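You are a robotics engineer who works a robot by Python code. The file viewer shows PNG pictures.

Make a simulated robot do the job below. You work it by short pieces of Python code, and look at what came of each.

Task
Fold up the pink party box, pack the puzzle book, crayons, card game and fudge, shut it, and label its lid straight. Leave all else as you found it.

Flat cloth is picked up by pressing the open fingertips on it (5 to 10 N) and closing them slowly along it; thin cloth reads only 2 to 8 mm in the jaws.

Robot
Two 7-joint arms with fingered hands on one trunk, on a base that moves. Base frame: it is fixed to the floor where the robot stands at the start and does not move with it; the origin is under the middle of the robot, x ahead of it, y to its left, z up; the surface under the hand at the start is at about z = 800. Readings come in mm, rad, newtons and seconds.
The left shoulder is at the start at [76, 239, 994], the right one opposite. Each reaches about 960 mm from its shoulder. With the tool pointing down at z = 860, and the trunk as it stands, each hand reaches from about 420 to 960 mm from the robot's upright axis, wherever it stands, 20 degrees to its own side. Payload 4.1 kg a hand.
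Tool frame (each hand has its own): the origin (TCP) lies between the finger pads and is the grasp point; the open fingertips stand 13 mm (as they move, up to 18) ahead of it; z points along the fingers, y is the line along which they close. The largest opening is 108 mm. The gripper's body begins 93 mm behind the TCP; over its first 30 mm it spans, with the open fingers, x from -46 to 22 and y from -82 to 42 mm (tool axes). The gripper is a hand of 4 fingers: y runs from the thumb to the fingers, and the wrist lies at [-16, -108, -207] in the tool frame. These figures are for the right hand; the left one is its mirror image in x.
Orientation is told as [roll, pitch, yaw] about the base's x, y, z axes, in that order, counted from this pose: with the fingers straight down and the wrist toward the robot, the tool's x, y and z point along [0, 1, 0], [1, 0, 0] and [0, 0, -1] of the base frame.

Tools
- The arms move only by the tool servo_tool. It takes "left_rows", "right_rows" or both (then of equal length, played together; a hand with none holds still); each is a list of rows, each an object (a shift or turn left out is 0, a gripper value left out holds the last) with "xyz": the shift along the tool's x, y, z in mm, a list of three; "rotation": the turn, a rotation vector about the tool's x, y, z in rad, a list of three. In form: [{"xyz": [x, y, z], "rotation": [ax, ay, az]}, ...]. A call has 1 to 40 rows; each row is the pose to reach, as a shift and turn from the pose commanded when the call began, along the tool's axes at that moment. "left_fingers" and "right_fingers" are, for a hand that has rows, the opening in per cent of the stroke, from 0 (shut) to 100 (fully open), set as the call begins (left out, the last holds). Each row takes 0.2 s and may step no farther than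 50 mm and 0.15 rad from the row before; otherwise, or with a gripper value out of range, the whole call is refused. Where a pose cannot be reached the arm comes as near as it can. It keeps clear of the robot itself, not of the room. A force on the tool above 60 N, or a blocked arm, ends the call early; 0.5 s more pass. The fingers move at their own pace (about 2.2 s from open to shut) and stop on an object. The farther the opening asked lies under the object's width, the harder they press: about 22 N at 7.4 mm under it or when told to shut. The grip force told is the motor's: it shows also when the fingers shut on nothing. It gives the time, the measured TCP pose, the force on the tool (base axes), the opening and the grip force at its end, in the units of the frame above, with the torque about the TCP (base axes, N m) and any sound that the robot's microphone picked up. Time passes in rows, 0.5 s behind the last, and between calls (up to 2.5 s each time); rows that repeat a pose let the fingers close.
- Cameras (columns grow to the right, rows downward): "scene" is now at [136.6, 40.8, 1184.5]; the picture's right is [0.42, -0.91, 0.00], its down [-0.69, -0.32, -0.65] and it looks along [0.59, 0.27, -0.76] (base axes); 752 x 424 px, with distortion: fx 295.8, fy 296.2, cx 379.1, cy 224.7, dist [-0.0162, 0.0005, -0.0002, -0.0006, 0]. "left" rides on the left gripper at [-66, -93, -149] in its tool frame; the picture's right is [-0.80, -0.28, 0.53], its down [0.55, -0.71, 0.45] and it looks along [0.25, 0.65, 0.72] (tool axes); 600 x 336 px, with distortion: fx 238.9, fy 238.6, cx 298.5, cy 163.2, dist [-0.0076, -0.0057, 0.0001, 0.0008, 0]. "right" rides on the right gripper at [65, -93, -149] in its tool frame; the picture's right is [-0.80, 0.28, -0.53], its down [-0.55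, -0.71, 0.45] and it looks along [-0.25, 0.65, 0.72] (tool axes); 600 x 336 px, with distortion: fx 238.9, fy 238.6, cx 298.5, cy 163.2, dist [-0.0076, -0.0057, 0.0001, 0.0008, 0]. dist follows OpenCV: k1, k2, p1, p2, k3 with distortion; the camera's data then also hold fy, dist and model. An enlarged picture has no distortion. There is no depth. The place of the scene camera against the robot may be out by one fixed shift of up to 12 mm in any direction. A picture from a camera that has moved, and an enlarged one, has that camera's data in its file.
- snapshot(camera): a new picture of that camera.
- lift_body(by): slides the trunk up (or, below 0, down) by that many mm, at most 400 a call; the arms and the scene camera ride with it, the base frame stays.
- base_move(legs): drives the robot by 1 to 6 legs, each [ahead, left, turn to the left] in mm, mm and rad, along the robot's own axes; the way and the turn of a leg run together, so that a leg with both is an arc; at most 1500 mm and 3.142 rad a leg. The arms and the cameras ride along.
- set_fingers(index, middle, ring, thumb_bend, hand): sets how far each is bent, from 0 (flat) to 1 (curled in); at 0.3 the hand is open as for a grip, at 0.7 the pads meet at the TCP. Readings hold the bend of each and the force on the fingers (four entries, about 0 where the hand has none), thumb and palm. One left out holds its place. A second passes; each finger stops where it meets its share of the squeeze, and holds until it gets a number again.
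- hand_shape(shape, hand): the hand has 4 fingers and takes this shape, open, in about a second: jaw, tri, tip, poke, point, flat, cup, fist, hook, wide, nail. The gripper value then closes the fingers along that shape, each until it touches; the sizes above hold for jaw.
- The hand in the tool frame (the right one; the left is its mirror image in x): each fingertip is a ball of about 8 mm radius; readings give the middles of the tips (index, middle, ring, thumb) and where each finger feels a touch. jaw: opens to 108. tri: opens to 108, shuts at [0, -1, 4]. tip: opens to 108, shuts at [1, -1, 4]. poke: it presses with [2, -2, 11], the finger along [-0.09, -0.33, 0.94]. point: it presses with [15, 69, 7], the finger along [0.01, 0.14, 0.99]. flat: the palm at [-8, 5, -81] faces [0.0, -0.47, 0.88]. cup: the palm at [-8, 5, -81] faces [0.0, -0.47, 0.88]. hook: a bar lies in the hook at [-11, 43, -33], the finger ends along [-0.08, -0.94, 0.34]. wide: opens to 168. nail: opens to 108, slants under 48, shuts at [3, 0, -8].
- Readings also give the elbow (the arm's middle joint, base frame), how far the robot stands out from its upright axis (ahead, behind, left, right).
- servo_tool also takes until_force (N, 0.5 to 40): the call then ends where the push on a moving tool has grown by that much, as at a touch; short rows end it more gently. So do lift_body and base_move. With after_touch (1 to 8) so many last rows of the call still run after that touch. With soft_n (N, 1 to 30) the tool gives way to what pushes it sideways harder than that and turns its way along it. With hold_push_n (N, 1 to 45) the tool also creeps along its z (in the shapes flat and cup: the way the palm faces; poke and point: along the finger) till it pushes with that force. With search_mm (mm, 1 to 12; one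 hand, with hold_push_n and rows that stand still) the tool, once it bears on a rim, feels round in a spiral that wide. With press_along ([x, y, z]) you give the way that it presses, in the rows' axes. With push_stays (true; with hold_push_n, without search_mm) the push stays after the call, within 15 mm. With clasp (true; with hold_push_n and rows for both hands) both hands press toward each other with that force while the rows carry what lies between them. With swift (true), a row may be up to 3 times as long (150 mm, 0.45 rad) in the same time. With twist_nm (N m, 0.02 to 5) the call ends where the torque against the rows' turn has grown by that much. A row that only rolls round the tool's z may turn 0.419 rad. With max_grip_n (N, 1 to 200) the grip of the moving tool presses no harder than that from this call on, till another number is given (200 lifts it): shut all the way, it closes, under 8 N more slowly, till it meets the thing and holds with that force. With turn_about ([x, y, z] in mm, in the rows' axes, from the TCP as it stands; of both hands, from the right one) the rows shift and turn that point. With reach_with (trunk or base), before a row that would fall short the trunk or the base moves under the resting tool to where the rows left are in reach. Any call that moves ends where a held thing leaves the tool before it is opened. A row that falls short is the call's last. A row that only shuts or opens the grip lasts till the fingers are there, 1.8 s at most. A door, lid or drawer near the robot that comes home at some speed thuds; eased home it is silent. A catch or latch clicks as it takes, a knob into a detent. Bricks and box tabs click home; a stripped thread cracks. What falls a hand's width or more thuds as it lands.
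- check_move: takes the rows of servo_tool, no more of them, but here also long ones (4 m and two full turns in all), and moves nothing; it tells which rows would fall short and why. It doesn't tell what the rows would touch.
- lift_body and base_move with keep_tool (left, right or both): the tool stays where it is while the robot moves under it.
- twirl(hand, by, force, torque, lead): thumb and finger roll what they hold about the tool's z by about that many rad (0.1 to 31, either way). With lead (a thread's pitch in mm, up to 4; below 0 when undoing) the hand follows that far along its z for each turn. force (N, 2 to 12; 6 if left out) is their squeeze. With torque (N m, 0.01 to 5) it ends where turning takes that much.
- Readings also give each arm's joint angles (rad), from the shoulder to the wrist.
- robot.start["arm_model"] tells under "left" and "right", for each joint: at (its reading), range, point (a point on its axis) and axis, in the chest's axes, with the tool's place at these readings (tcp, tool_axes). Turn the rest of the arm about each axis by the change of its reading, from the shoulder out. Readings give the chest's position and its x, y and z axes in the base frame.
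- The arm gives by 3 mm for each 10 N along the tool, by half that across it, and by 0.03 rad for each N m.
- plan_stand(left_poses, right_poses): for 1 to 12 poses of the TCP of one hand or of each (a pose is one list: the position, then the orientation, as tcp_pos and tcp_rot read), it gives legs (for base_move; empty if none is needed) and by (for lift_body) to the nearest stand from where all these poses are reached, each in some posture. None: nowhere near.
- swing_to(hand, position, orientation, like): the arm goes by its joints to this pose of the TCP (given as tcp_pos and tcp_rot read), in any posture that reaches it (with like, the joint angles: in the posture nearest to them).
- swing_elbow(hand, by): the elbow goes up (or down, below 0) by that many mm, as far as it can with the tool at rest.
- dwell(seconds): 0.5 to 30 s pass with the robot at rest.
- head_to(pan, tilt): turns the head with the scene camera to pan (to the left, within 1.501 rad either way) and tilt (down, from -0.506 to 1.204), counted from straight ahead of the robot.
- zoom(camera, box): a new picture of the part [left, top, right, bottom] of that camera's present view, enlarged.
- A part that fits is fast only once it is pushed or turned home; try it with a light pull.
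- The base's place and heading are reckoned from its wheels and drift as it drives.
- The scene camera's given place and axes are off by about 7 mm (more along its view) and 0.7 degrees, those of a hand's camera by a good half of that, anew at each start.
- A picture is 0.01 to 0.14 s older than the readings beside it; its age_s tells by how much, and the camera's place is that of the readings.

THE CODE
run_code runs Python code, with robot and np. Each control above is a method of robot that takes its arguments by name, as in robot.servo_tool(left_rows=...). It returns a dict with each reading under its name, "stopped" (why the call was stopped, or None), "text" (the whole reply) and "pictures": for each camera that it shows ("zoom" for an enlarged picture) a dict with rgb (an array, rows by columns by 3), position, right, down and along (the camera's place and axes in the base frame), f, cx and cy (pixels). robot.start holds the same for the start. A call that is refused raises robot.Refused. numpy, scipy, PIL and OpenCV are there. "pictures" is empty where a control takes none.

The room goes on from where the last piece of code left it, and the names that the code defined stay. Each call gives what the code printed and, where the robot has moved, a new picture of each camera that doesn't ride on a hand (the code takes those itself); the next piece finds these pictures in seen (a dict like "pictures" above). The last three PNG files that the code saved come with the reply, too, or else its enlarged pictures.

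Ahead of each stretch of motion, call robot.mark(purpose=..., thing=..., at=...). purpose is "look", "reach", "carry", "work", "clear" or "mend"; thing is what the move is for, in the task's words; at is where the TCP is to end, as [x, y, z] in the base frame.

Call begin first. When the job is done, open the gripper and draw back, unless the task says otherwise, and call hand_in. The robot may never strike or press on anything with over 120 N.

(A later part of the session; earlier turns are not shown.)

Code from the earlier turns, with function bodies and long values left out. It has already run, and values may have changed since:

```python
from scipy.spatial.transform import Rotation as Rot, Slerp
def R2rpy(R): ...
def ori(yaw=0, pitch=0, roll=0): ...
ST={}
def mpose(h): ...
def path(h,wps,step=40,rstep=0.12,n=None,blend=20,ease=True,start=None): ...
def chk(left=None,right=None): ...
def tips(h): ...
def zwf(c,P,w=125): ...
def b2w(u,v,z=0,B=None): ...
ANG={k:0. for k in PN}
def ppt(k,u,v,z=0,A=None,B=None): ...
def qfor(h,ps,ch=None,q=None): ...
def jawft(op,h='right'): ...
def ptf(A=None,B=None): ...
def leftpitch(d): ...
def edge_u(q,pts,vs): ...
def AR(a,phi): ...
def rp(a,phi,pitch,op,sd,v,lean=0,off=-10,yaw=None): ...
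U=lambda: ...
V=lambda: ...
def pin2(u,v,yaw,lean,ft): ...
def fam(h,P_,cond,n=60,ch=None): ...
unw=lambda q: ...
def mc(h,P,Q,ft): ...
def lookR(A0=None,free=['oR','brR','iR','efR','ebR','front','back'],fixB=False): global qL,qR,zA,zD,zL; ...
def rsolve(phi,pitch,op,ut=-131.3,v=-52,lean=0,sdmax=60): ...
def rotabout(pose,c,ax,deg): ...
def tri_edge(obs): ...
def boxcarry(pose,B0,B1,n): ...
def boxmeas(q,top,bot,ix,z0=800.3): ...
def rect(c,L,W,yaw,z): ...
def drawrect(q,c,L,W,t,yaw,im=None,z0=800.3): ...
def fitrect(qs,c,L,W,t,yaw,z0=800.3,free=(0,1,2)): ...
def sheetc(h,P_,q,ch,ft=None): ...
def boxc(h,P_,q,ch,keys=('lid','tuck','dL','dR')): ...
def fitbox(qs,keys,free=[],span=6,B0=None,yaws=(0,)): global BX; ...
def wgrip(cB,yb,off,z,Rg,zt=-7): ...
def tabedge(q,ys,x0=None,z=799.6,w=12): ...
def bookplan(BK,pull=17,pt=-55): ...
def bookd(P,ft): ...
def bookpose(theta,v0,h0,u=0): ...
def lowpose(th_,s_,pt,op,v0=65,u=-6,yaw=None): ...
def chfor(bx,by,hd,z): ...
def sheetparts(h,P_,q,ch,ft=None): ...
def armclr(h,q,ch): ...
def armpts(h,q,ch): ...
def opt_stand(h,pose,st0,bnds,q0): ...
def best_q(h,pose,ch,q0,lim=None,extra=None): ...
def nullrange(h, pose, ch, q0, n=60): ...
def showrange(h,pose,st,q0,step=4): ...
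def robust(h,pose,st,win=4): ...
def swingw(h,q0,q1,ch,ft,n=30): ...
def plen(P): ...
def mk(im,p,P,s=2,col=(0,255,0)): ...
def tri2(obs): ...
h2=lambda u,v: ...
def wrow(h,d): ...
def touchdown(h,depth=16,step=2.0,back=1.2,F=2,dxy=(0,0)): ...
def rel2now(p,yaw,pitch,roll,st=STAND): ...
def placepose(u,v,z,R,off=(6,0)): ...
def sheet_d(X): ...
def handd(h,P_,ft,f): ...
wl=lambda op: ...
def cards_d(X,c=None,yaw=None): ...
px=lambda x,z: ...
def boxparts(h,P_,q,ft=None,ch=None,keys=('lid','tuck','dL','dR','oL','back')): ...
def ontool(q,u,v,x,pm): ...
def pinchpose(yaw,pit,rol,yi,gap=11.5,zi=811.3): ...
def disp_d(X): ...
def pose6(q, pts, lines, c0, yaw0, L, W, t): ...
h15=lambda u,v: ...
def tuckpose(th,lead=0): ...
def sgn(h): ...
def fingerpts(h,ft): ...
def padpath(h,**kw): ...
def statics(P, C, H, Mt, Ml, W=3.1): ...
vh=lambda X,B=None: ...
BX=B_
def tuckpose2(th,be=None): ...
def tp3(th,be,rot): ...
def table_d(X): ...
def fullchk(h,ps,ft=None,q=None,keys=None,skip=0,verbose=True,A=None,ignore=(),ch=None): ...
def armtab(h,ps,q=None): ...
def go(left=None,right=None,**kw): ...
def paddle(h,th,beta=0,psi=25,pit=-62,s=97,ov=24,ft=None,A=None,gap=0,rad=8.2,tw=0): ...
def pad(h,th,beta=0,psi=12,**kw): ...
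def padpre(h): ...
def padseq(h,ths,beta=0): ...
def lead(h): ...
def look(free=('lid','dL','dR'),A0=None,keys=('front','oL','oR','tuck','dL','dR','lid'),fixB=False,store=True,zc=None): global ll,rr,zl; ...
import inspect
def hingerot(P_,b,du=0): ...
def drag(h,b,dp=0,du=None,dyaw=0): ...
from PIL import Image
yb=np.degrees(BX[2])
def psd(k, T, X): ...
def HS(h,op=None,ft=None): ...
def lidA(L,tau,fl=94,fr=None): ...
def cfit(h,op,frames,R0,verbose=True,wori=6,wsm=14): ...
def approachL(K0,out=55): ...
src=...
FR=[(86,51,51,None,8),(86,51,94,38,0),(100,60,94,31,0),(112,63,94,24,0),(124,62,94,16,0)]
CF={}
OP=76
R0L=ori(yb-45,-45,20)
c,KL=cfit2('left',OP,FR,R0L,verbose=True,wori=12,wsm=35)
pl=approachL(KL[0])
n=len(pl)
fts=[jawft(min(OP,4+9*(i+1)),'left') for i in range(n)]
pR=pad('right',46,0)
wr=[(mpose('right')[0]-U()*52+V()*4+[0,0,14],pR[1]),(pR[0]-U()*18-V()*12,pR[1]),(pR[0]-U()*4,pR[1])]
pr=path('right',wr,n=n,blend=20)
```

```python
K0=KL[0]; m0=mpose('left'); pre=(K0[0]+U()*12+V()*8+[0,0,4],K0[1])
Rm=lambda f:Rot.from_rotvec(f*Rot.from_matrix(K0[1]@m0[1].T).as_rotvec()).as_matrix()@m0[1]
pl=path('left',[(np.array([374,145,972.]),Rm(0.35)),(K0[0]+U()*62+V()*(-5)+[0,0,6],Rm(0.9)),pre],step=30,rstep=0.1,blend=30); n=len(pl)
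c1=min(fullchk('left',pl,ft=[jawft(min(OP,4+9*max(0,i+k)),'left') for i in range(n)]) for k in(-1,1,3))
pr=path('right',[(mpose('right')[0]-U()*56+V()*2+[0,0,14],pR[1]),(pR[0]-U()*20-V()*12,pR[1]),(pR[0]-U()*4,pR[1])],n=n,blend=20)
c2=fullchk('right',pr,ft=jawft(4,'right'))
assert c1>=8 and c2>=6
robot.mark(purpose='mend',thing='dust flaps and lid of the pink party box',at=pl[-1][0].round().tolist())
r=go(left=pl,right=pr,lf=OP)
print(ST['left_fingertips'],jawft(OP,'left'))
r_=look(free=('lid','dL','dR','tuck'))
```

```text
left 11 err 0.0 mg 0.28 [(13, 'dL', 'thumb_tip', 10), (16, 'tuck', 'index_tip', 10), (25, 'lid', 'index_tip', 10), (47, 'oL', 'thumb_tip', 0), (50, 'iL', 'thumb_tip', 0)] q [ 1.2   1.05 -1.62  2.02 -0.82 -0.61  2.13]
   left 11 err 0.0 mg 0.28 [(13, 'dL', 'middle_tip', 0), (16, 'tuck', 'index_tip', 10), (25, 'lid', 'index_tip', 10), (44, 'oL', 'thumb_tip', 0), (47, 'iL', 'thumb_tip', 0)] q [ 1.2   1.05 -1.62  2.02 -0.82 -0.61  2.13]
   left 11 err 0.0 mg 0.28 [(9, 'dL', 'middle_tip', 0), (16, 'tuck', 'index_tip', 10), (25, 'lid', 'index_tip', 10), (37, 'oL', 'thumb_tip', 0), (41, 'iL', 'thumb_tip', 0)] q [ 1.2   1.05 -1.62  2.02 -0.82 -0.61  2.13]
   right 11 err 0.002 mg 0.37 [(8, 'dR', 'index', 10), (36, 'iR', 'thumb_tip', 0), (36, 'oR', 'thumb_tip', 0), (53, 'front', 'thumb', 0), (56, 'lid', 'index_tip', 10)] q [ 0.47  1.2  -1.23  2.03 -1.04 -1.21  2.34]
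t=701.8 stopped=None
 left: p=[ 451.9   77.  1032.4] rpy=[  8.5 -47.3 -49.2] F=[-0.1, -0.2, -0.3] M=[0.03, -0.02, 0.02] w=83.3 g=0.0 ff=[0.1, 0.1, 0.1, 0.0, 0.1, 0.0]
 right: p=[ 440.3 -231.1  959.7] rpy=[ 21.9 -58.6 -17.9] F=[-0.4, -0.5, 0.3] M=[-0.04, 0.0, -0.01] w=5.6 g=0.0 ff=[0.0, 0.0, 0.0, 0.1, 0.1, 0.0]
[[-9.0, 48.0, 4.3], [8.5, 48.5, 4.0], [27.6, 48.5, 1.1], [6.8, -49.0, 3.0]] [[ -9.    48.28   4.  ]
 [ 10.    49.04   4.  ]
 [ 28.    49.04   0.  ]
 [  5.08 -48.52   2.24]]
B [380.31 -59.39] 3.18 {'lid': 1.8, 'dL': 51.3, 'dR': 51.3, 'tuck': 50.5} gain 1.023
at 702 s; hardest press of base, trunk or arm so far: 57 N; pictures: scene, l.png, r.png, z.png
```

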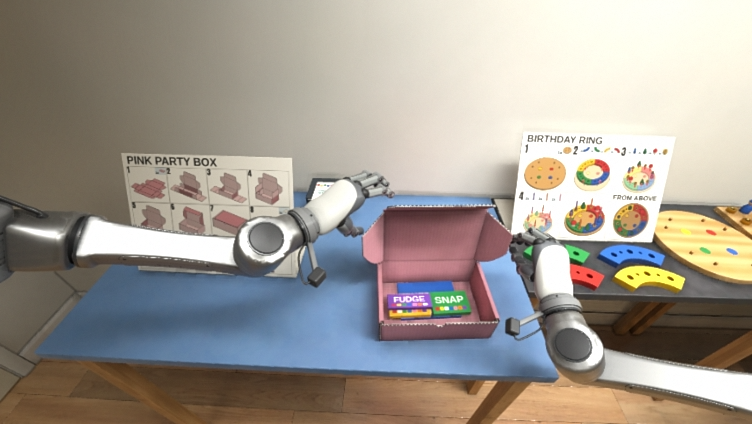

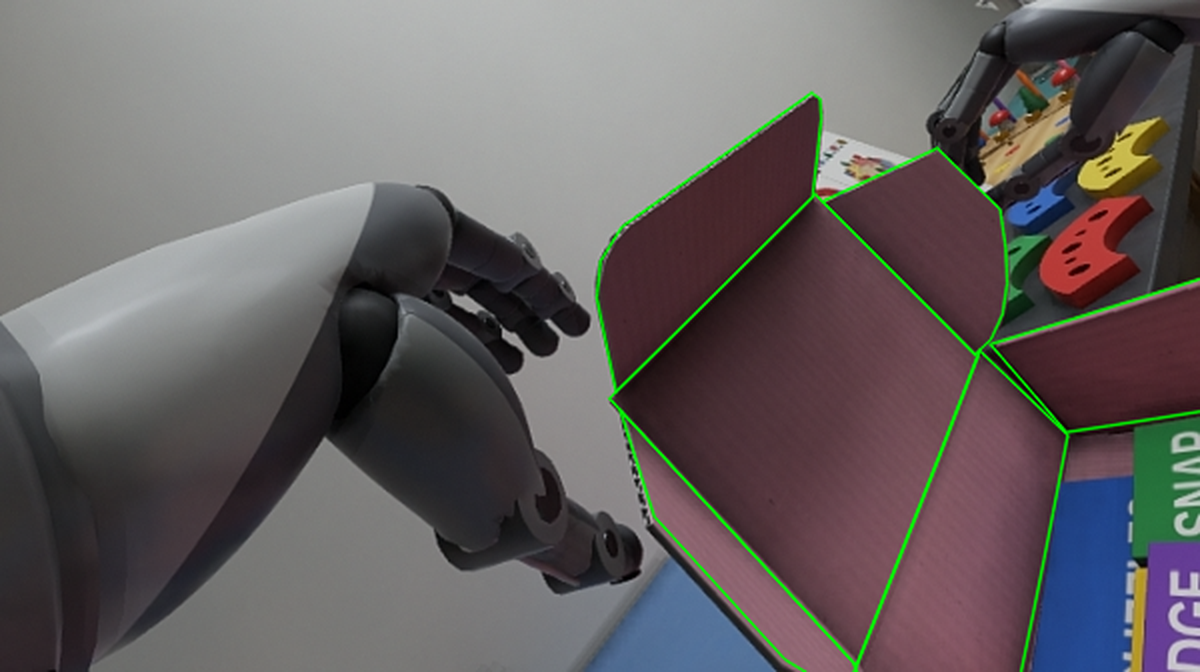

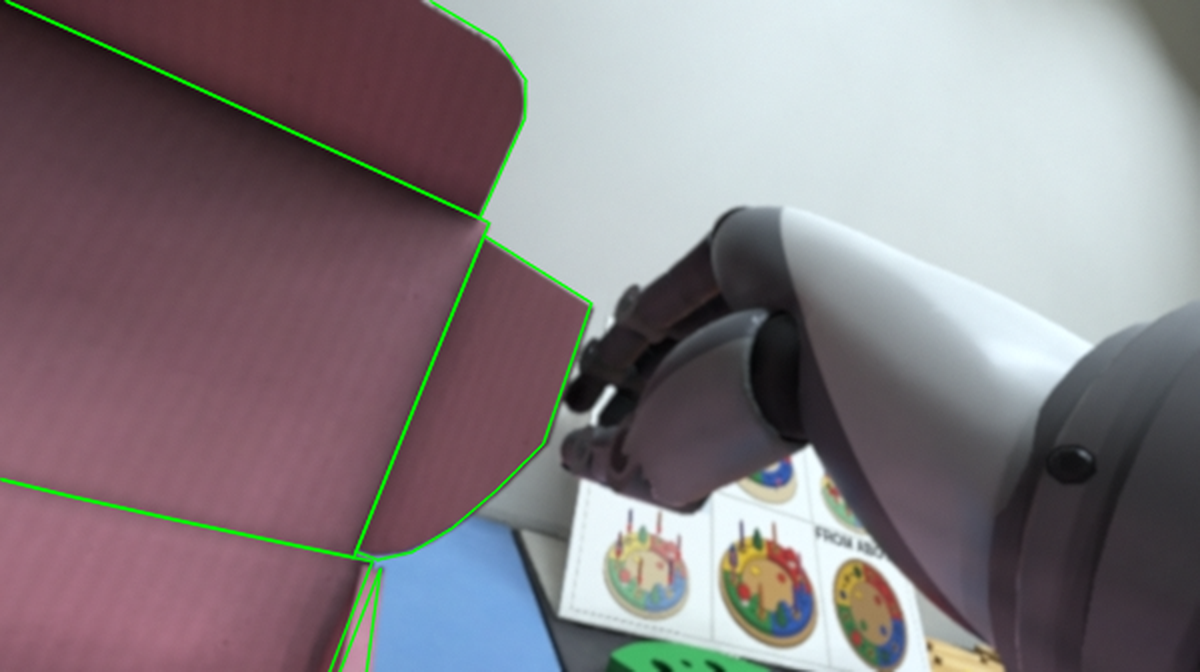

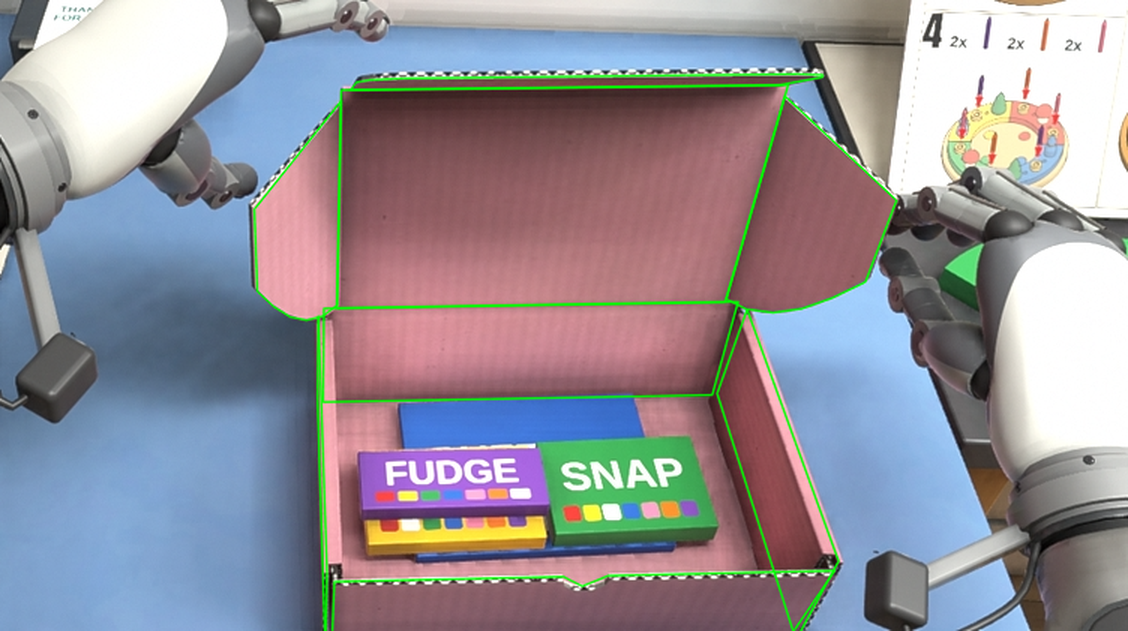

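```python
yb=np.degrees(BX[2]); L0=ANG['lid']+ANG['back']
FR2=[(L0,51,51,None,8),(L0,51,66,None,7),(L0,51,81,None,5),(L0,51,95,37,2),(100,60,95,31,0),(112,63,95,24,0),(124,62,95,16,0)]
c,KL=cfit2('left',OP,FR2,R0L,verbose=True,wori=12,wsm=35)
pl=path('left',KL[:4],n=11,blend=10)
OV=28
pr=path('right',[pad('right',t,0,psi=np.interp(t,[0,35,95],[26,14,12])) for t in(51,60,70,80,90,98.5)],n=11,blend=5)
ths=np.linspace(45,95,11)
c1=fullchk('left',pl,A=[{'dL':max(51,t+4)} for t in ths],ignore=[('dL','thumb')]); c2=fullchk('right',pr,ft=jawft(4,'right'),A=[{'dR':max(51,t+6)} for t in ths],ignore=[('dR','index'),('dR','thumb')])
print(pr[-1][0])
assert c1>=2 and c2>=10
robot.mark(purpose='work',thing='dust flaps of the pink party box',at=pl[-1][0].round().tolist())
r=go(left=pl,right=pr)
ANG['dL']=95;ANG['dR']=94
r_=look(free=('lid','dL','dR','tuck'))
```

```text
[ 446.   66. 1026.] [  2. -46. -49.] ((86.3359005660555, 51, 51, None, 8), 'thumb s,d', np.float64(110.0), np.float64(52.0), 'fing u', array([ 87.,  99., 112.]), 'a', array([24., 13.,  7.]), 'gap', array([ 8., 19., 29.]), {'lid': (20, 'index_tip'), 'tuck': (8, 'index_tip'), 'dL': (5, 'thumb'), 'oL': (105, 'thumb_tip'), 'iL': (107, 'thumb_tip'), 'back': (110, 'thumb_tip'), 'front': (171, 'thumb_tip')})
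[ 443.   52. 1028.] [  6. -46. -50.] ((86.3359005660555, 51, 66, None, 7), 'thumb s,d', np.float64(111.0), np.float64(45.0), 'fing u', array([73., 85., 99.]), 'a', array([28., 18., 13.]), 'gap', array([ 7., 18., 29.]), {'lid': (22, 'index_tip'), 'tuck': (7, 'index_tip'), 'dL': (7, 'thumb'), 'oL': (104, 'thumb_tip'), 'iL': (105, 'thumb_tip'), 'back': (109, 'thumb_tip'), 'front': (168, 'thumb_tip')})
[ 443.   40. 1026.] [ 11. -47. -50.] ((86.3359005660555, 51, 81, None, 5), 'thumb s,d', np.float64(108.0), np.float64(39.0), 'fing u', array([62., 75., 89.]), 'a', array([27., 18., 14.]), 'gap', array([ 5., 16., 27.]), {'lid': (30, 'thumb_tip'), 'tuck': (6, 'index'), 'dL': (10, 'thumb'), 'oL': (100, 'thumb_tip'), 'iL': (100, 'thumb_tip'), 'back': (105, 'thumb_tip'), 'front': (159, 'cam')})
[ 436.   30. 1030.] [ 17. -49. -54.] ((86.3359005660555, 51, 95, 37, 2), 'thumb s,d', np.float64(113.0), np.float64(42.0), 'fing u', array([51., 63., 78.]), 'a', array([37., 30., 26.]), 'gap', array([ 2., 14., 25.]), {'lid': (33, 'thumb_tip'), 'tuck': (3, 'index'), 'dL': (-1, 'thumb_tip'), 'oL': (105, 'thumb_tip'), 'iL': (104, 'thumb_tip'), 'back': (110, 'thumb_tip'), 'front': (153, 'cam')})
[ 398.   26. 1014.] [ 23. -50. -61.] ((100, 60, 95, 31, 0), 'thumb s,d', np.float64(109.0), np.float64(52.0), 'fing u', array([48., 61., 75.]), 'a', array([30., 20., 13.]), 'gap', array([ 0., 10., 20.]), {'lid': (18, 'middle_tip'), 'tuck': (0, 'index_tip'), 'dL': (-1, 'thumb_tip'), 'oL': (88, 'thumb_tip'), 'iL': (88, 'thumb_tip'), 'back': (111, 'thumb_tip'), 'front': (124, 'thumb')})
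[375.  24. 997.] [ 30. -51. -68.] ((112, 63, 95, 24, 0), 'thumb s,d', np.float64(109.0), np.float64(52.0), 'fing u', array([47., 59., 73.]), 'a', array([22., 10.,  1.]), 'gap', array([ 0.,  8., 16.]), {'lid': (10, 'middle_tip'), 'tuck': (0, 'index_tip'), 'dL': (-1, 'thumb_tip'), 'oL': (71, 'thumb_tip'), 'iL': (70, 'thumb_tip'), 'back': (111, 'thumb_tip'), 'front': (98, 'thumb')})
[357.  23. 978.] [ 34. -53. -72.] ((124, 62, 95, 16, 0), 'thumb s,d', np.float64(109.0), np.float64(52.0), 'fing u', array([48., 59., 73.]), 'a', array([ 13.,  -1., -11.]), 'gap', array([-0.,  6., 13.]), {'lid': (5, 'middle_tip'), 'tuck': (0, 'index_tip'), 'dL': (-1, 'thumb_tip'), 'oL': (51, 'thumb_tip'), 'iL': (51, 'thumb_tip'), 'back': (111, 'thumb_tip'), 'front': (73, 'thumb')})
   left 11 err 0.002 mg 0.42 [(1, 'tuck', 'index_tip', 10), (20, 'lid', 'index_tip', 3), (30, 'dL', 'middle_tip', 3), (100, 'oL', 'thumb_tip', 7), (101, 'iL', 'thumb_tip', 7)] q [ 1.25  0.91 -1.7   2.06 -0.73 -0.81  1.95]
   right 11 err 0.001 mg 0.4 [(20, 'dR', 'middle_tip', 9), (35, 'lid', 'index_tip', 10), (57, 'iR', 'thumb_tip', 10), (57, 'oR', 'thumb_tip', 10), (60, 'table', 'fore', 10)] q [ 0.48  1.07 -1.27  2.08 -1.03 -1.31  2.19]
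[ 423.14 -177.51  956.57]
Traceback (most recent call last):
  File "code340", line 10, in <module>
    assert c1>=2 and c2>=10
           ^^^^^^^^^^^^^^^^
AssertionError
at 702 s; hardest press of base, trunk or arm so far: 57 N; pictures: none, as the robot has not moved
```

```python
c1=fullchk('left',pl,A=[{'dL':max(51,t+4)} for t in ths],ignore=[('dL','thumb'),('tuck','index_tip')])
assert c1>=1 and c2>=10
robot.mark(purpose='work',thing='dust flaps of the pink party box',at=pl[-1][0].round().tolist())
r=go(left=pl,right=pr)
ANG['dL']=95;ANG['dR']=94
r_=look(free=('lid','dL','dR','tuck'))
```

```text
left 11 err 0.002 mg 0.42 [(2, 'tuck', 'index', 10), (20, 'lid', 'index_tip', 3), (30, 'dL', 'middle_tip', 3), (100, 'oL', 'thumb_tip', 7), (101, 'iL', 'thumb_tip', 7)] q [ 1.25  0.91 -1.7   2.06 -0.73 -0.81  1.95]
t=704.5 stopped=None
 left: p=[ 436.8   30.7 1028.4] rpy=[ 16.8 -48.6 -54.8] F=[-0.2, 1.4, -0.2] M=[0.07, -0.02, -0.01] w=85.1 g=2.9 ff=[0.1, 0.0, 0.0, 0.0, 2.1, 0.0]
 right: p=[ 424.7 -176.1  957.2] rpy=[ 22.5 -58.6 -18.2] F=[-0.8, -1.8, 0.0] M=[0.05, 0.03, -0.03] w=4.0 g=0.0 ff=[1.9, 0.0, 0.0, 0.0, 0.1, 0.0]
  >left_touch: [-, -, -, [1.2, -45.3, 6.0]]
  >right_touch: [[14.1, 7.8, 5.2], -, -, -]
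B [381.35 -59.12] 3.8 {'lid': 1.1, 'dL': 92.5, 'dR': 93.9, 'tuck': 49.8} gain 1.14
at 705 s; hardest press of base, trunk or arm so far: 57 N; pictures: scene, l.png, r.png, z.png
```

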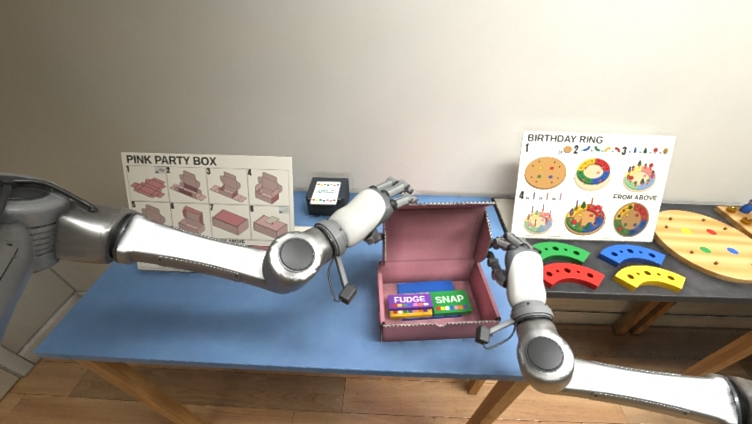

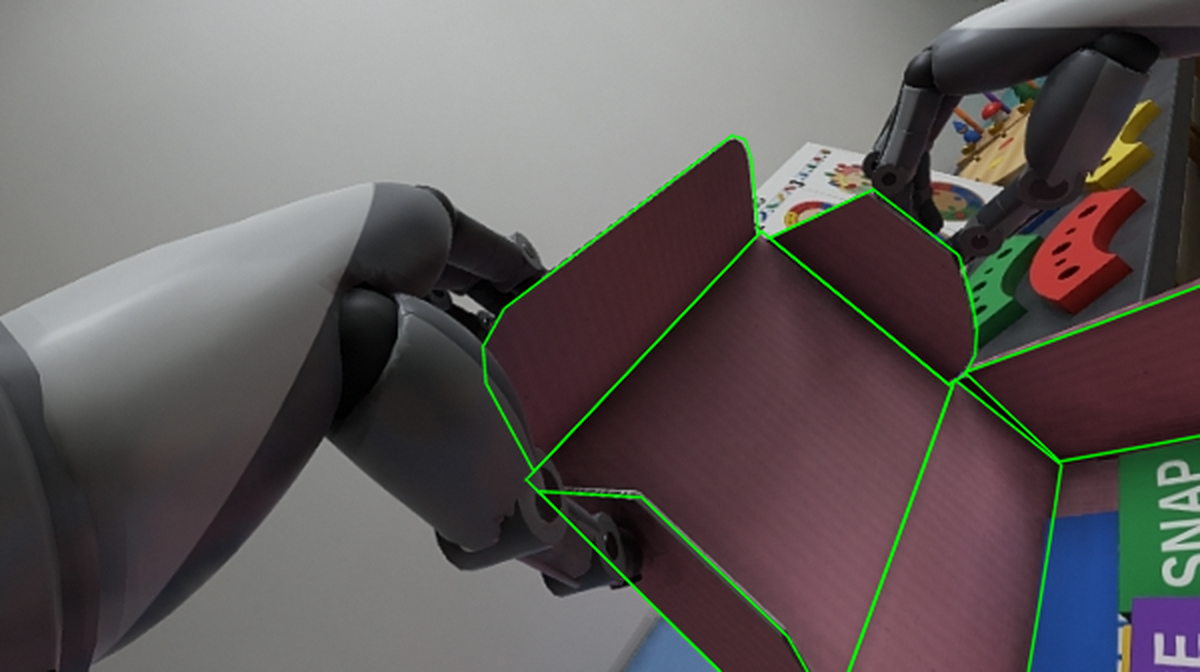

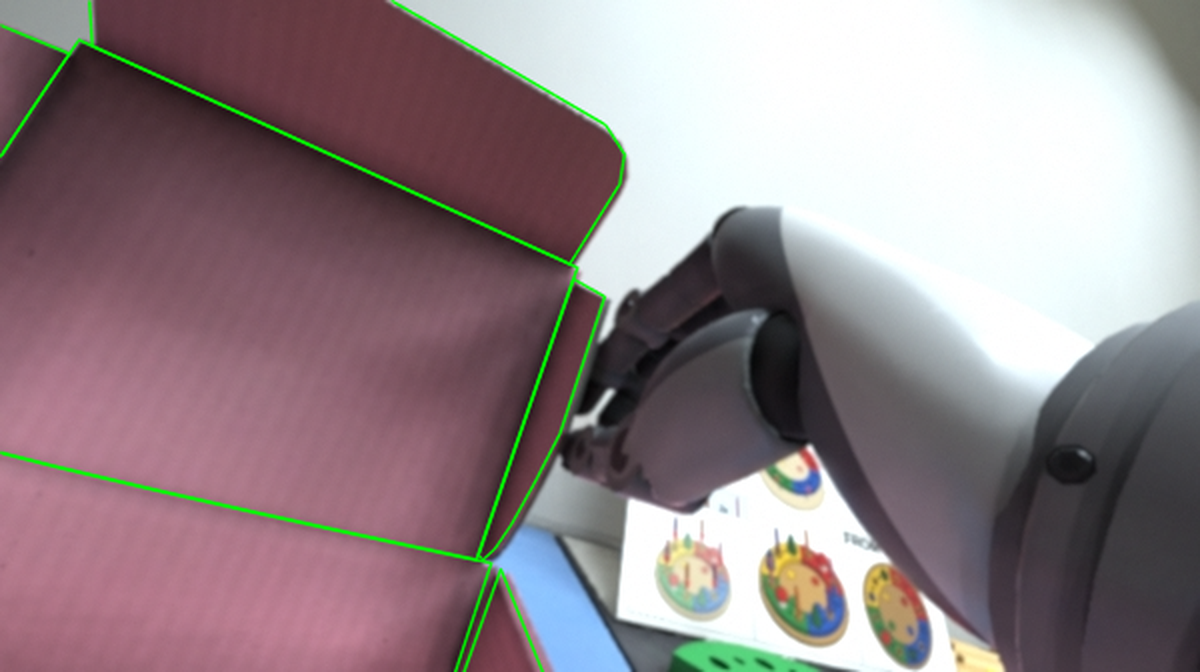

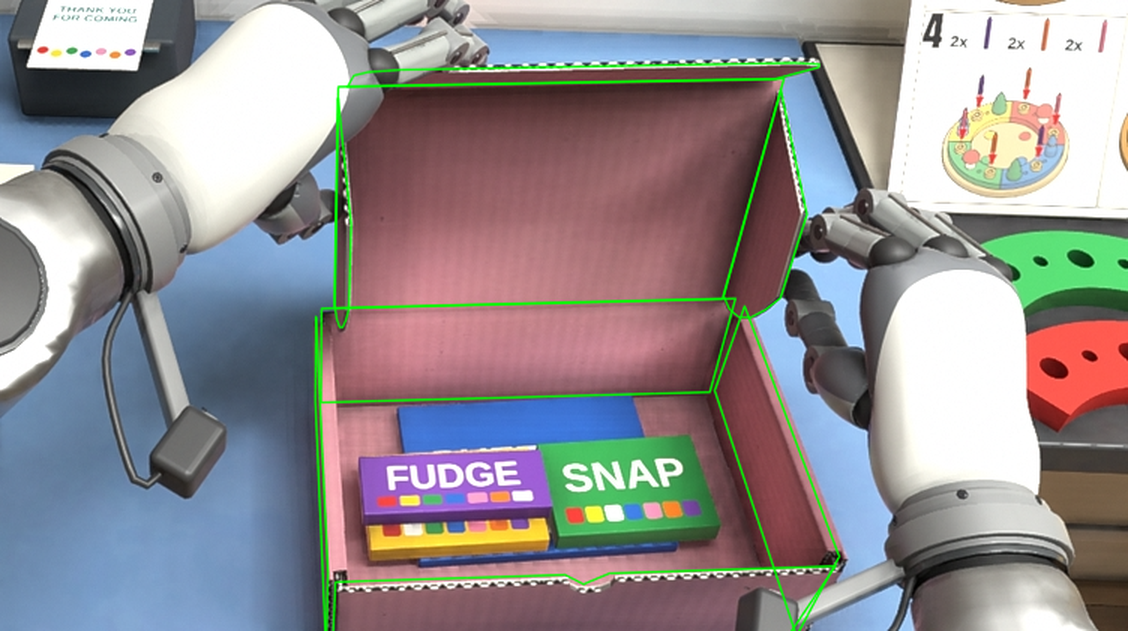

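```python
yb=np.degrees(BX[2]); L0=ANG['lid']+ANG['back']; H=ppt('back',0,153.6)
FR3=[(L0,51,96,37,0),(95,60,96,30,0),(106,63,96,23,0),(118,62,96,15,0)]
c,KL=cfit2('left',OP,FR3,R0L,verbose=True,wori=12,wsm=35)
P0={h:mpose(h) for h in('left','right')}; T0={h:tips(h)[0] for h in('left','right')}; TT={h:P0[h][1].T@(T0[h]-P0[h][0]) for h in T0}; LR0=L0
pl=path('left',[KL[1]],n=6)
pr=[drag('right',b,0,0.5) for b in(0,0,1,2.5,4.5,5.5)]
c1=fullchk('left',pl[-1:],A=lidA(95,60,96),ignore=[('dL','thumb'),('tuck','index_tip')])
robot.mark(purpose='work',thing='lid of the pink party box, dust flaps held in',at=pl[-1][0].round().tolist())
r=go(left=pl,right=pr)
ANG['lid']=94-ANG['back']; ANG['tuck']=59
r_=look(free=('lid','dL','dR','tuck'))
```

```text
[ 437.   29. 1030.] [ 14. -47. -53.] ((85.61629034033297, 51, 96, 37, 0), 'thumb s,d', np.float64(112.0), np.float64(44.0), 'fing u', array([48., 61., 75.]), 'a', array([36., 29., 25.]), 'gap', array([ 0., 12., 24.]), {'lid': (35, 'thumb_tip'), 'tuck': (3, 'index'), 'dL': (-1, 'thumb_tip'), 'oL': (105, 'thumb_tip'), 'iL': (105, 'thumb_tip'), 'back': (111, 'thumb_tip'), 'front': (160, 'cam')})
[ 411.   26. 1019.] [ 19. -48. -56.] ((95, 60, 96, 30, 0), 'thumb s,d', np.float64(109.0), np.float64(51.0), 'fing u', array([47., 60., 74.]), 'a', array([30., 20., 14.]), 'gap', array([ 0., 10., 20.]), {'lid': (18, 'middle_tip'), 'tuck': (0, 'index_tip'), 'dL': (-1, 'thumb_tip'), 'oL': (94, 'thumb_tip'), 'iL': (94, 'thumb_tip'), 'back': (111, 'thumb_tip'), 'front': (136, 'thumb')})
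[ 388.   24. 1005.] [ 24. -49. -60.] ((106, 63, 96, 23, 0), 'thumb s,d', np.float64(108.0), np.float64(52.0), 'fing u', array([46., 59., 73.]), 'a', array([22., 10.,  2.]), 'gap', array([ 0.,  8., 17.]), {'lid': (10, 'middle_tip'), 'tuck': (0, 'index_tip'), 'dL': (-1, 'thumb_tip'), 'oL': (79, 'thumb_tip'), 'iL': (79, 'thumb_tip'), 'back': (110, 'thumb_tip'), 'front': (112, 'thumb')})
[368.  23. 988.] [ 27. -51. -64.] ((118, 62, 96, 15, 0), 'thumb s,d', np.float64(109.0), np.float64(52.0), 'fing u', array([47., 60., 73.]), 'a', array([ 13.,  -0., -10.]), 'gap', array([-0.,  6., 13.]), {'lid': (6, 'middle_tip'), 'tuck': (0, 'index_tip'), 'dL': (-1, 'thumb_tip'), 'oL': (62, 'thumb_tip'), 'iL': (61, 'thumb_tip'), 'back': (111, 'thumb_tip'), 'front': (86, 'thumb')})
   left 1 err 0.0 mg 0.35 [(8, 'tuck', 'index', 0), (18, 'lid', 'middle_tip', 0), (43, 'dL', 'ring_tip', 0), (92, 'iL', 'thumb_tip', 0), (92, 'oL', 'thumb_tip', 0)] q [ 1.26  0.89 -1.75  2.13 -0.71 -0.92  1.88]
t=706.3 stopped=None
 left: p=[ 411.4   26.1 1021.7] rpy=[ 18.8 -47.7 -55.4] F=[1.4, 2.5, 1.3] M=[0.04, -0.03, -0.03] w=81.2 g=0.2 ff=[1.2, 0.0, 0.1, 0.1, 1.7, 0.0]
 right: p=[ 417.3 -175.5  951.7] rpy=[ 22.5 -58.6 -18.2] F=[-0.5, -1.3, 0.2] M=[-0.01, -0.07, -0.01] w=4.5 g=0.0 ff=[1.8, 0.0, 0.0, 0.0, 0.1, 0.1]
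  >left_touch: [[-12.2, 43.2, 4.9], -, -, [1.3, -43.3, 6.4]]
  >right_touch: [[15.0, 10.1, 5.2], -, -, -]
B [380.46 -59.87] 4.38 {'lid': 7.7, 'dL': 98.5, 'dR': 95.5, 'tuck': 57.2} gain 1.37
at 706 s; hardest press of base, trunk or arm so far: 57 N; pictures: scene, l.png, r.png, z.png
```

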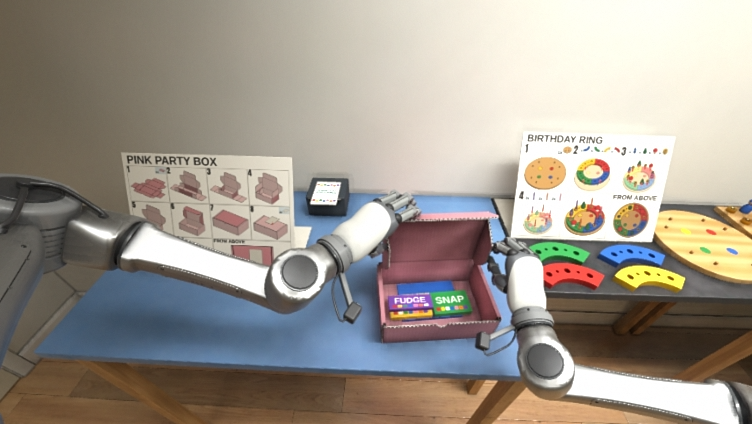

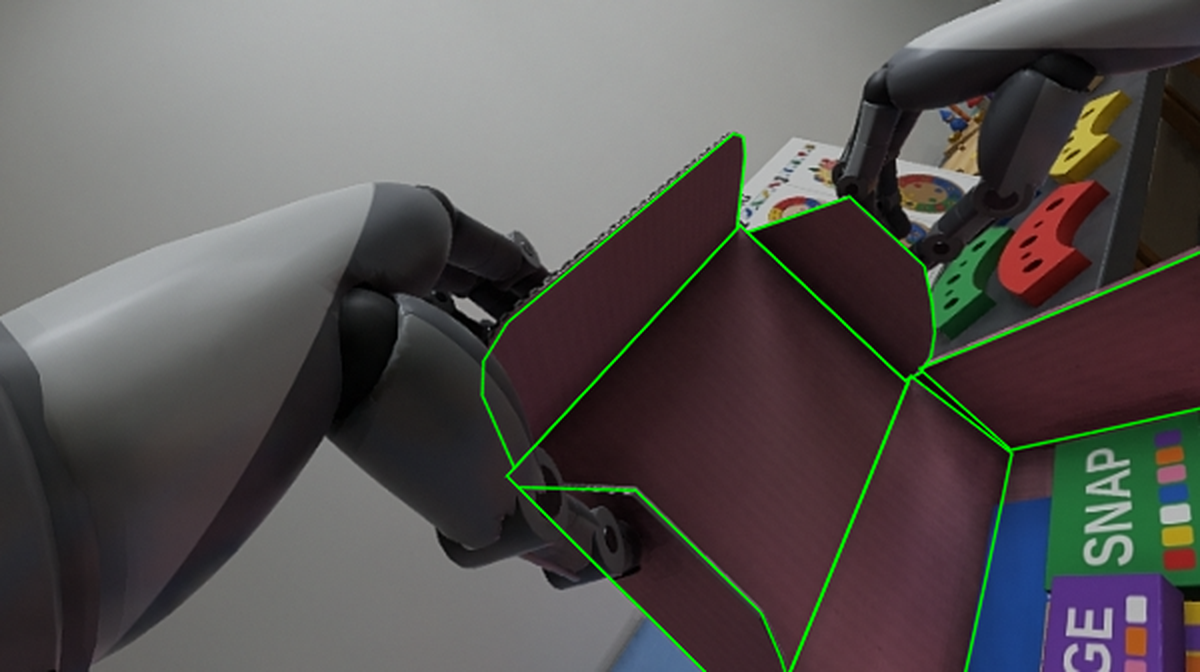

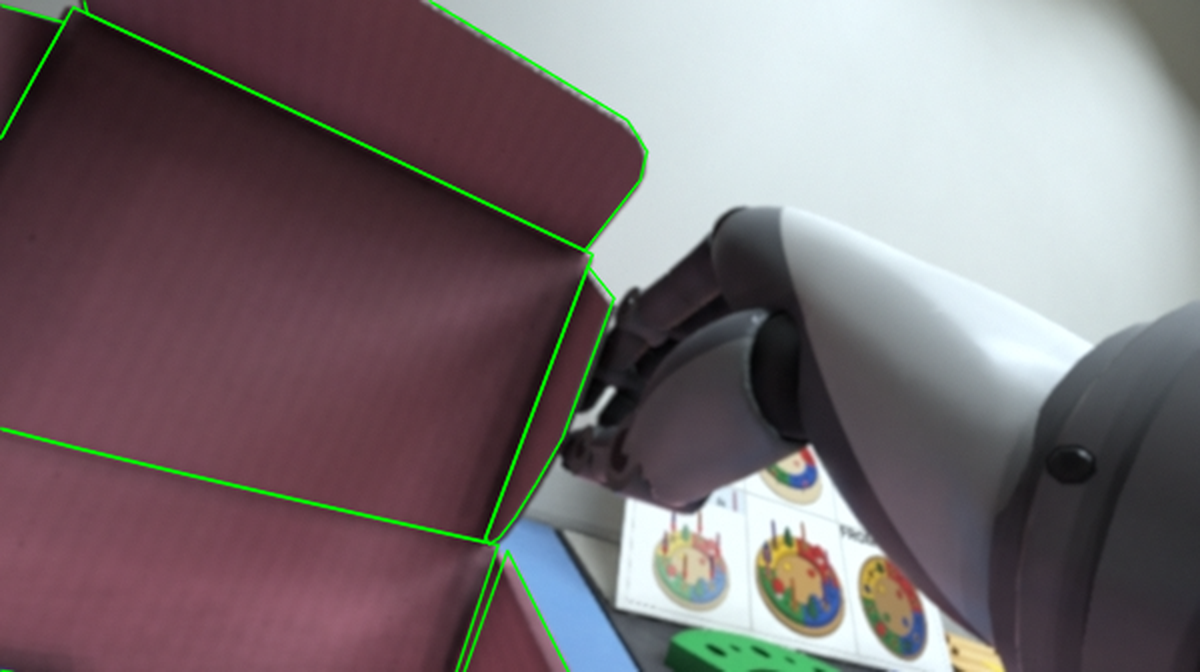

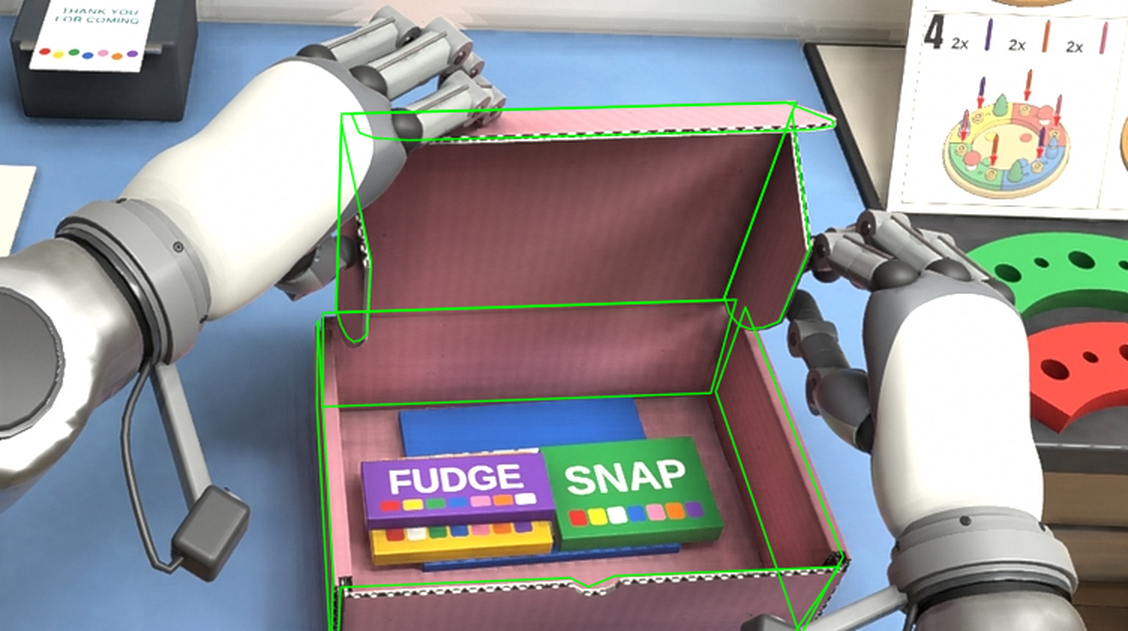

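```python
def where(h,k,i):
    d,Lc,sd=psd(k,ptf(),tips(h)[i]); return dict(s=round(Lc[0,0]-153.6,1),u=round(Lc[0,1],1),z=round(Lc[0,2],1),sd=round(sd[0],1))
print(where('left','dL',3),where('left','tuck',0),where('right','dR',0),ST['left_fingertips'])
src=inspect.getsource(cfit) if False else src
exec(src.replace('sd[0]+16','sd[0]+22').replace('def cfit2','def cfit3'))
yb=np.degrees(BX[2]); H=ppt('back',0,153.6)
FR3=[(95,59,95,28,-1),(104,63,94,22,-1.5),(113,63,94,16,-1.5),(122,62,94,10,-1.5)]
c,KL=cfit3('left',OP,FR3,ori(yb-58,-48,22),verbose=True,wori=12,wsm=30)
print(mpose('left')[0])
fullchk('left',path('left',KL[1:],n=10),keys=['front'])
```

```text
{'s': np.float64(109.8), 'u': np.float64(162.1), 'z': np.float64(-11.5), 'sd': np.float64(-15.2)} {'s': np.float64(186.1), 'u': np.float64(48.6), 'z': np.float64(-6.3), 'sd': np.float64(-35.3)} {'s': np.float64(83.4), 'u': np.float64(-151.9), 'z': np.float64(-6.7), 'sd': np.float64(-25.8)} [[-7.6, 47.6, 4.2], [9.1, 45.6, 4.1], [27.3, 42.1, 1.3], [5.4, -47.5, 2.4]]
[ 413.   27. 1016.] [ 27. -50. -61.] ((95, 59, 95, 28, -1), 'thumb s,d', np.float64(105.0), np.float64(43.0), 'fing u', array([48., 61., 75.]), 'a', array([28., 19., 14.]), 'gap', array([-1., 10., 21.]), {'lid': (18, 'middle_tip'), 'tuck': (-1, 'index_tip'), 'dL': (-1, 'thumb_tip'), 'oL': (90, 'thumb_tip'), 'iL': (90, 'thumb_tip'), 'back': (104, 'thumb_tip'), 'front': (129, 'cam')})
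[ 394.   26. 1005.] [ 29. -50. -64.] ((104, 63, 94, 22, -1.5), 'thumb s,d', np.float64(104.0), np.float64(46.0), 'fing u', array([48., 61., 74.]), 'a', array([22., 10.,  3.]), 'gap', array([-1.,  8., 17.]), {'lid': (10, 'middle_tip'), 'tuck': (-2, 'index_tip'), 'dL': (-1, 'thumb_tip'), 'oL': (79, 'thumb_tip'), 'iL': (79, 'thumb_tip'), 'back': (104, 'thumb_tip'), 'front': (116, 'thumb')})
[379.  25. 994.] [ 32. -51. -68.] ((113, 63, 94, 16, -1.5), 'thumb s,d', np.float64(104.0), np.float64(46.0), 'fing u', array([48., 60., 73.]), 'a', array([15.,  3., -6.]), 'gap', array([-1.,  6., 15.]), {'lid': (6, 'middle_tip'), 'tuck': (-2, 'index_tip'), 'dL': (-1, 'thumb_tip'), 'oL': (68, 'thumb_tip'), 'iL': (68, 'thumb_tip'), 'back': (104, 'thumb_tip'), 'front': (99, 'thumb')})
[365.  24. 981.] [ 34. -52. -71.] ((122, 62, 94, 10, -1.5), 'thumb s,d', np.float64(105.0), np.float64(46.0), 'fing u', array([48., 60., 73.]), 'a', array([  9.,  -5., -15.]), 'gap', array([-1.,  5., 12.]), {'lid': (2, 'index_tip'), 'tuck': (-2, 'index_tip'), 'dL': (-1, 'thumb_tip'), 'oL': (54, 'thumb_tip'), 'iL': (54, 'thumb_tip'), 'back': (105, 'thumb_tip'), 'front': (81, 'thumb')})
[ 411.4   26.1 1021.7]
   left 10 err 0.002 mg 0.35 [(82, 'front', 'thumb', 9), (109, 'table', 'fore', 9), (226, 'room', 'fore', 9)] q [ 1.13  0.85 -1.81  2.09 -1.06 -0.99  1.89]
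at 706 s; hardest press of base, trunk or arm so far: 57 N; pictures: none, as the robot has not moved
```

```python
pl=path('left',KL[1:3],n=9,blend=8)
P0={h:mpose(h) for h in('left','right')}; T0={h:tips(h)[0] for h in('left','right')}; TT={h:P0[h][1].T@(T0[h]-P0[h][0]) for h in T0}
pr=[drag('right',b,0,0) for b in(0.8,2.3,4.3,6.6,9,11.3,13.3,14.8,15.5)]
c2=fullchk('right',pr[-1:],A=lidA(110,62,95),ignore=[('dR','index'),('dR','thumb')])
robot.mark(purpose='work',thing='lid of the pink party box, dust flaps held in',at=pl[-1][0].round().tolist())
r=go(left=pl,right=pr)
ANG['lid']=110-ANG['back']; ANG['tuck']=61
r_=look(free=('lid','dL','dR','tuck'))
```

```text
right 1 err 0.0 mg 0.39 [(14, 'dR', 'middle_tip', 0), (23, 'tuck', 'index', 0), (29, 'lid', 'index_tip', 0), (37, 'iR', 'thumb_tip', 0), (37, 'oR', 'thumb_tip', 0)] q [ 0.43  1.06 -1.29  2.09 -1.1  -1.33  2.2 ]
t=708.6 stopped=None
 left: p=[376.7  25.2 994.5] rpy=[ 32.4 -51.2 -68.4] F=[0.1, 2.4, 3.8] M=[-0.15, -0.03, 0.01] w=81.7 g=0.3 ff=[3.5, 0.7, 0.0, 0.1, 1.3, 0.1]
 right: p=[ 396.1 -179.7  934.3] rpy=[ 22.5 -58.6 -18.1] F=[-0.6, -2.0, 0.1] M=[0.04, 0.0, 0.02] w=5.0 g=0.1 ff=[1.6, 0.0, 0.1, 0.0, 0.1, 0.1]
  >left_touch: [[-9.9, 46.8, 6.8], [6.6, 40.9, 7.9], -, [1.1, -42.9, 6.6]]
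  >right_touch: [[14.2, 7.4, 4.7], -, -, -]
B [378.69 -61.27] 4.86 {'lid': 24.9, 'dL': 97.8, 'dR': 96.8, 'tuck': 62.2} gain 1.102
at 709 s; hardest press of base, trunk or arm so far: 57 N; pictures: scene, l.png, r.png, z.png
```

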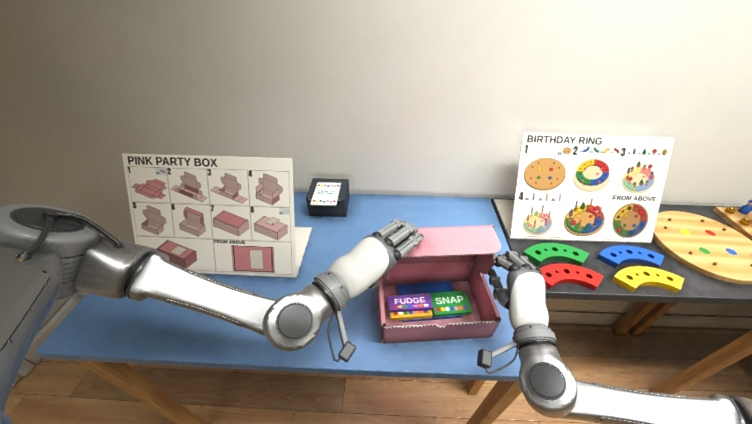

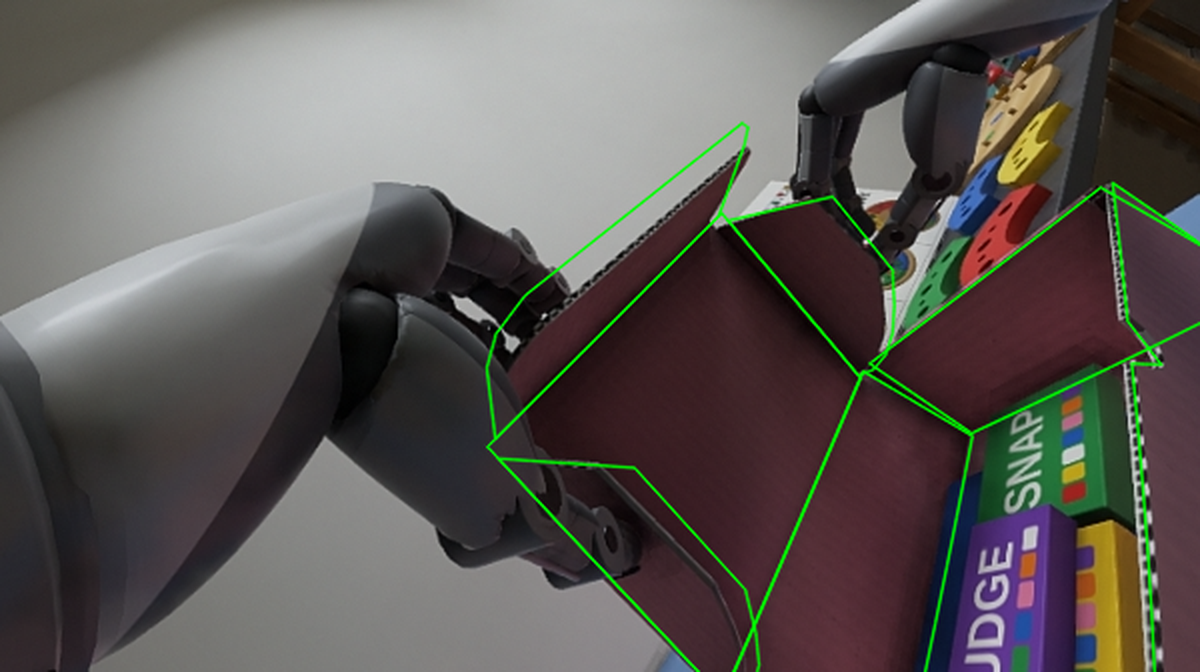

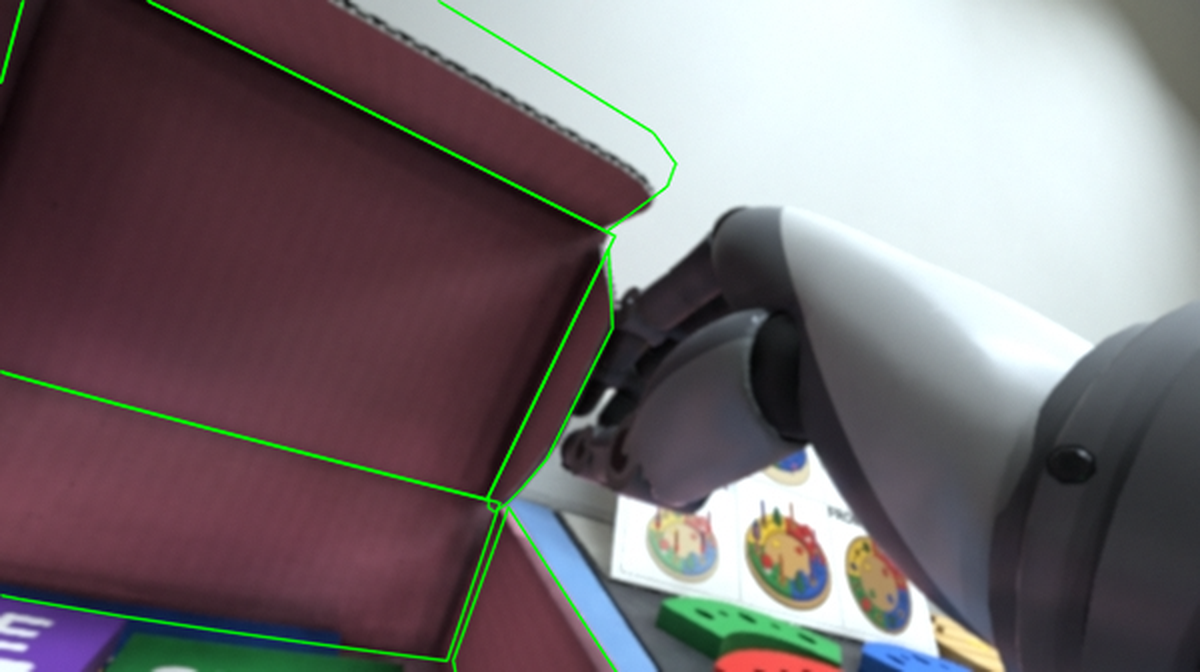

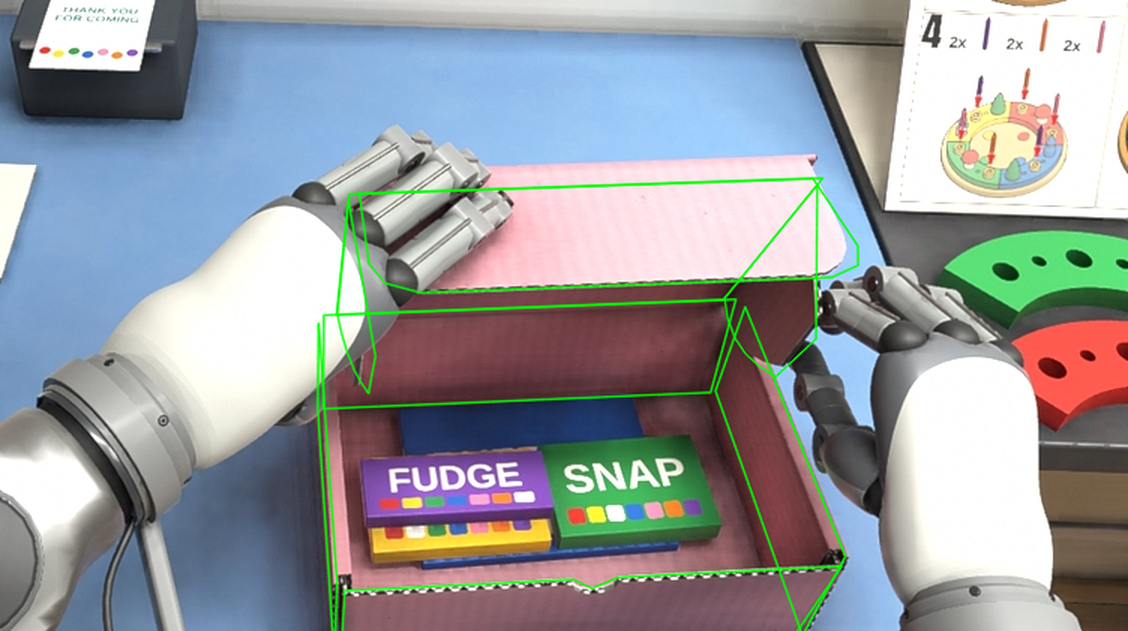

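```python
BX[:]=[380.46,-59.87,np.radians(4.38)] if isinstance(BX,np.ndarray) else BX
ANG['lid']=104-ANG['back']; ANG['tuck']=79; ANG['dL']=97; ANG['dR']=95
r_=look(free=('lid','dL','dR','tuck','back'))
print(where('left','dL',3),where('left','tuck',0),where('left','tuck',1),where('right','dR',0))
a=zwf('left',b2w(110,60,80),30); b=zwf('right',b2w(-110,60,80),30); c_=zwf('left',b2w(-110,60,80),35); d_=zwf('scene',b2w(-110,60,80),35)
sz=(752,421); f_=lambda q:np.array(Image.fromarray(np.clip(q['rgb']*1.8,0,255).astype(np.uint8)).resize(sz))
Image.fromarray(np.vstack([np.hstack([f_(a),f_(b)]),np.hstack([f_(c_),f_(d_)])])).save('corners.png')
```

```text
B [378.76 -61.2 ] 4.97 {'lid': 17.4, 'dL': 98.5, 'dR': 95.8, 'tuck': 78.4, 'back': 87.0} gain 1.335
{'s': np.float64(96.3), 'u': np.float64(164.6), 'z': np.float64(-15.3), 'sd': np.float64(-13.1)} {'s': np.float64(181.5), 'u': np.float64(48.6), 'z': np.float64(-6.5), 'sd': np.float64(-30.9)} {'s': np.float64(170.2), 'u': np.float64(63.1), 'z': np.float64(-8.0), 'sd': np.float64(-19.6)} {'s': np.float64(76.7), 'u': np.float64(-157.4), 'z': np.float64(-7.3), 'sd': np.float64(-20.3)}
at 709 s; hardest press of base, trunk or arm so far: 57 N; pictures: r.png, z.png, corners.png
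```

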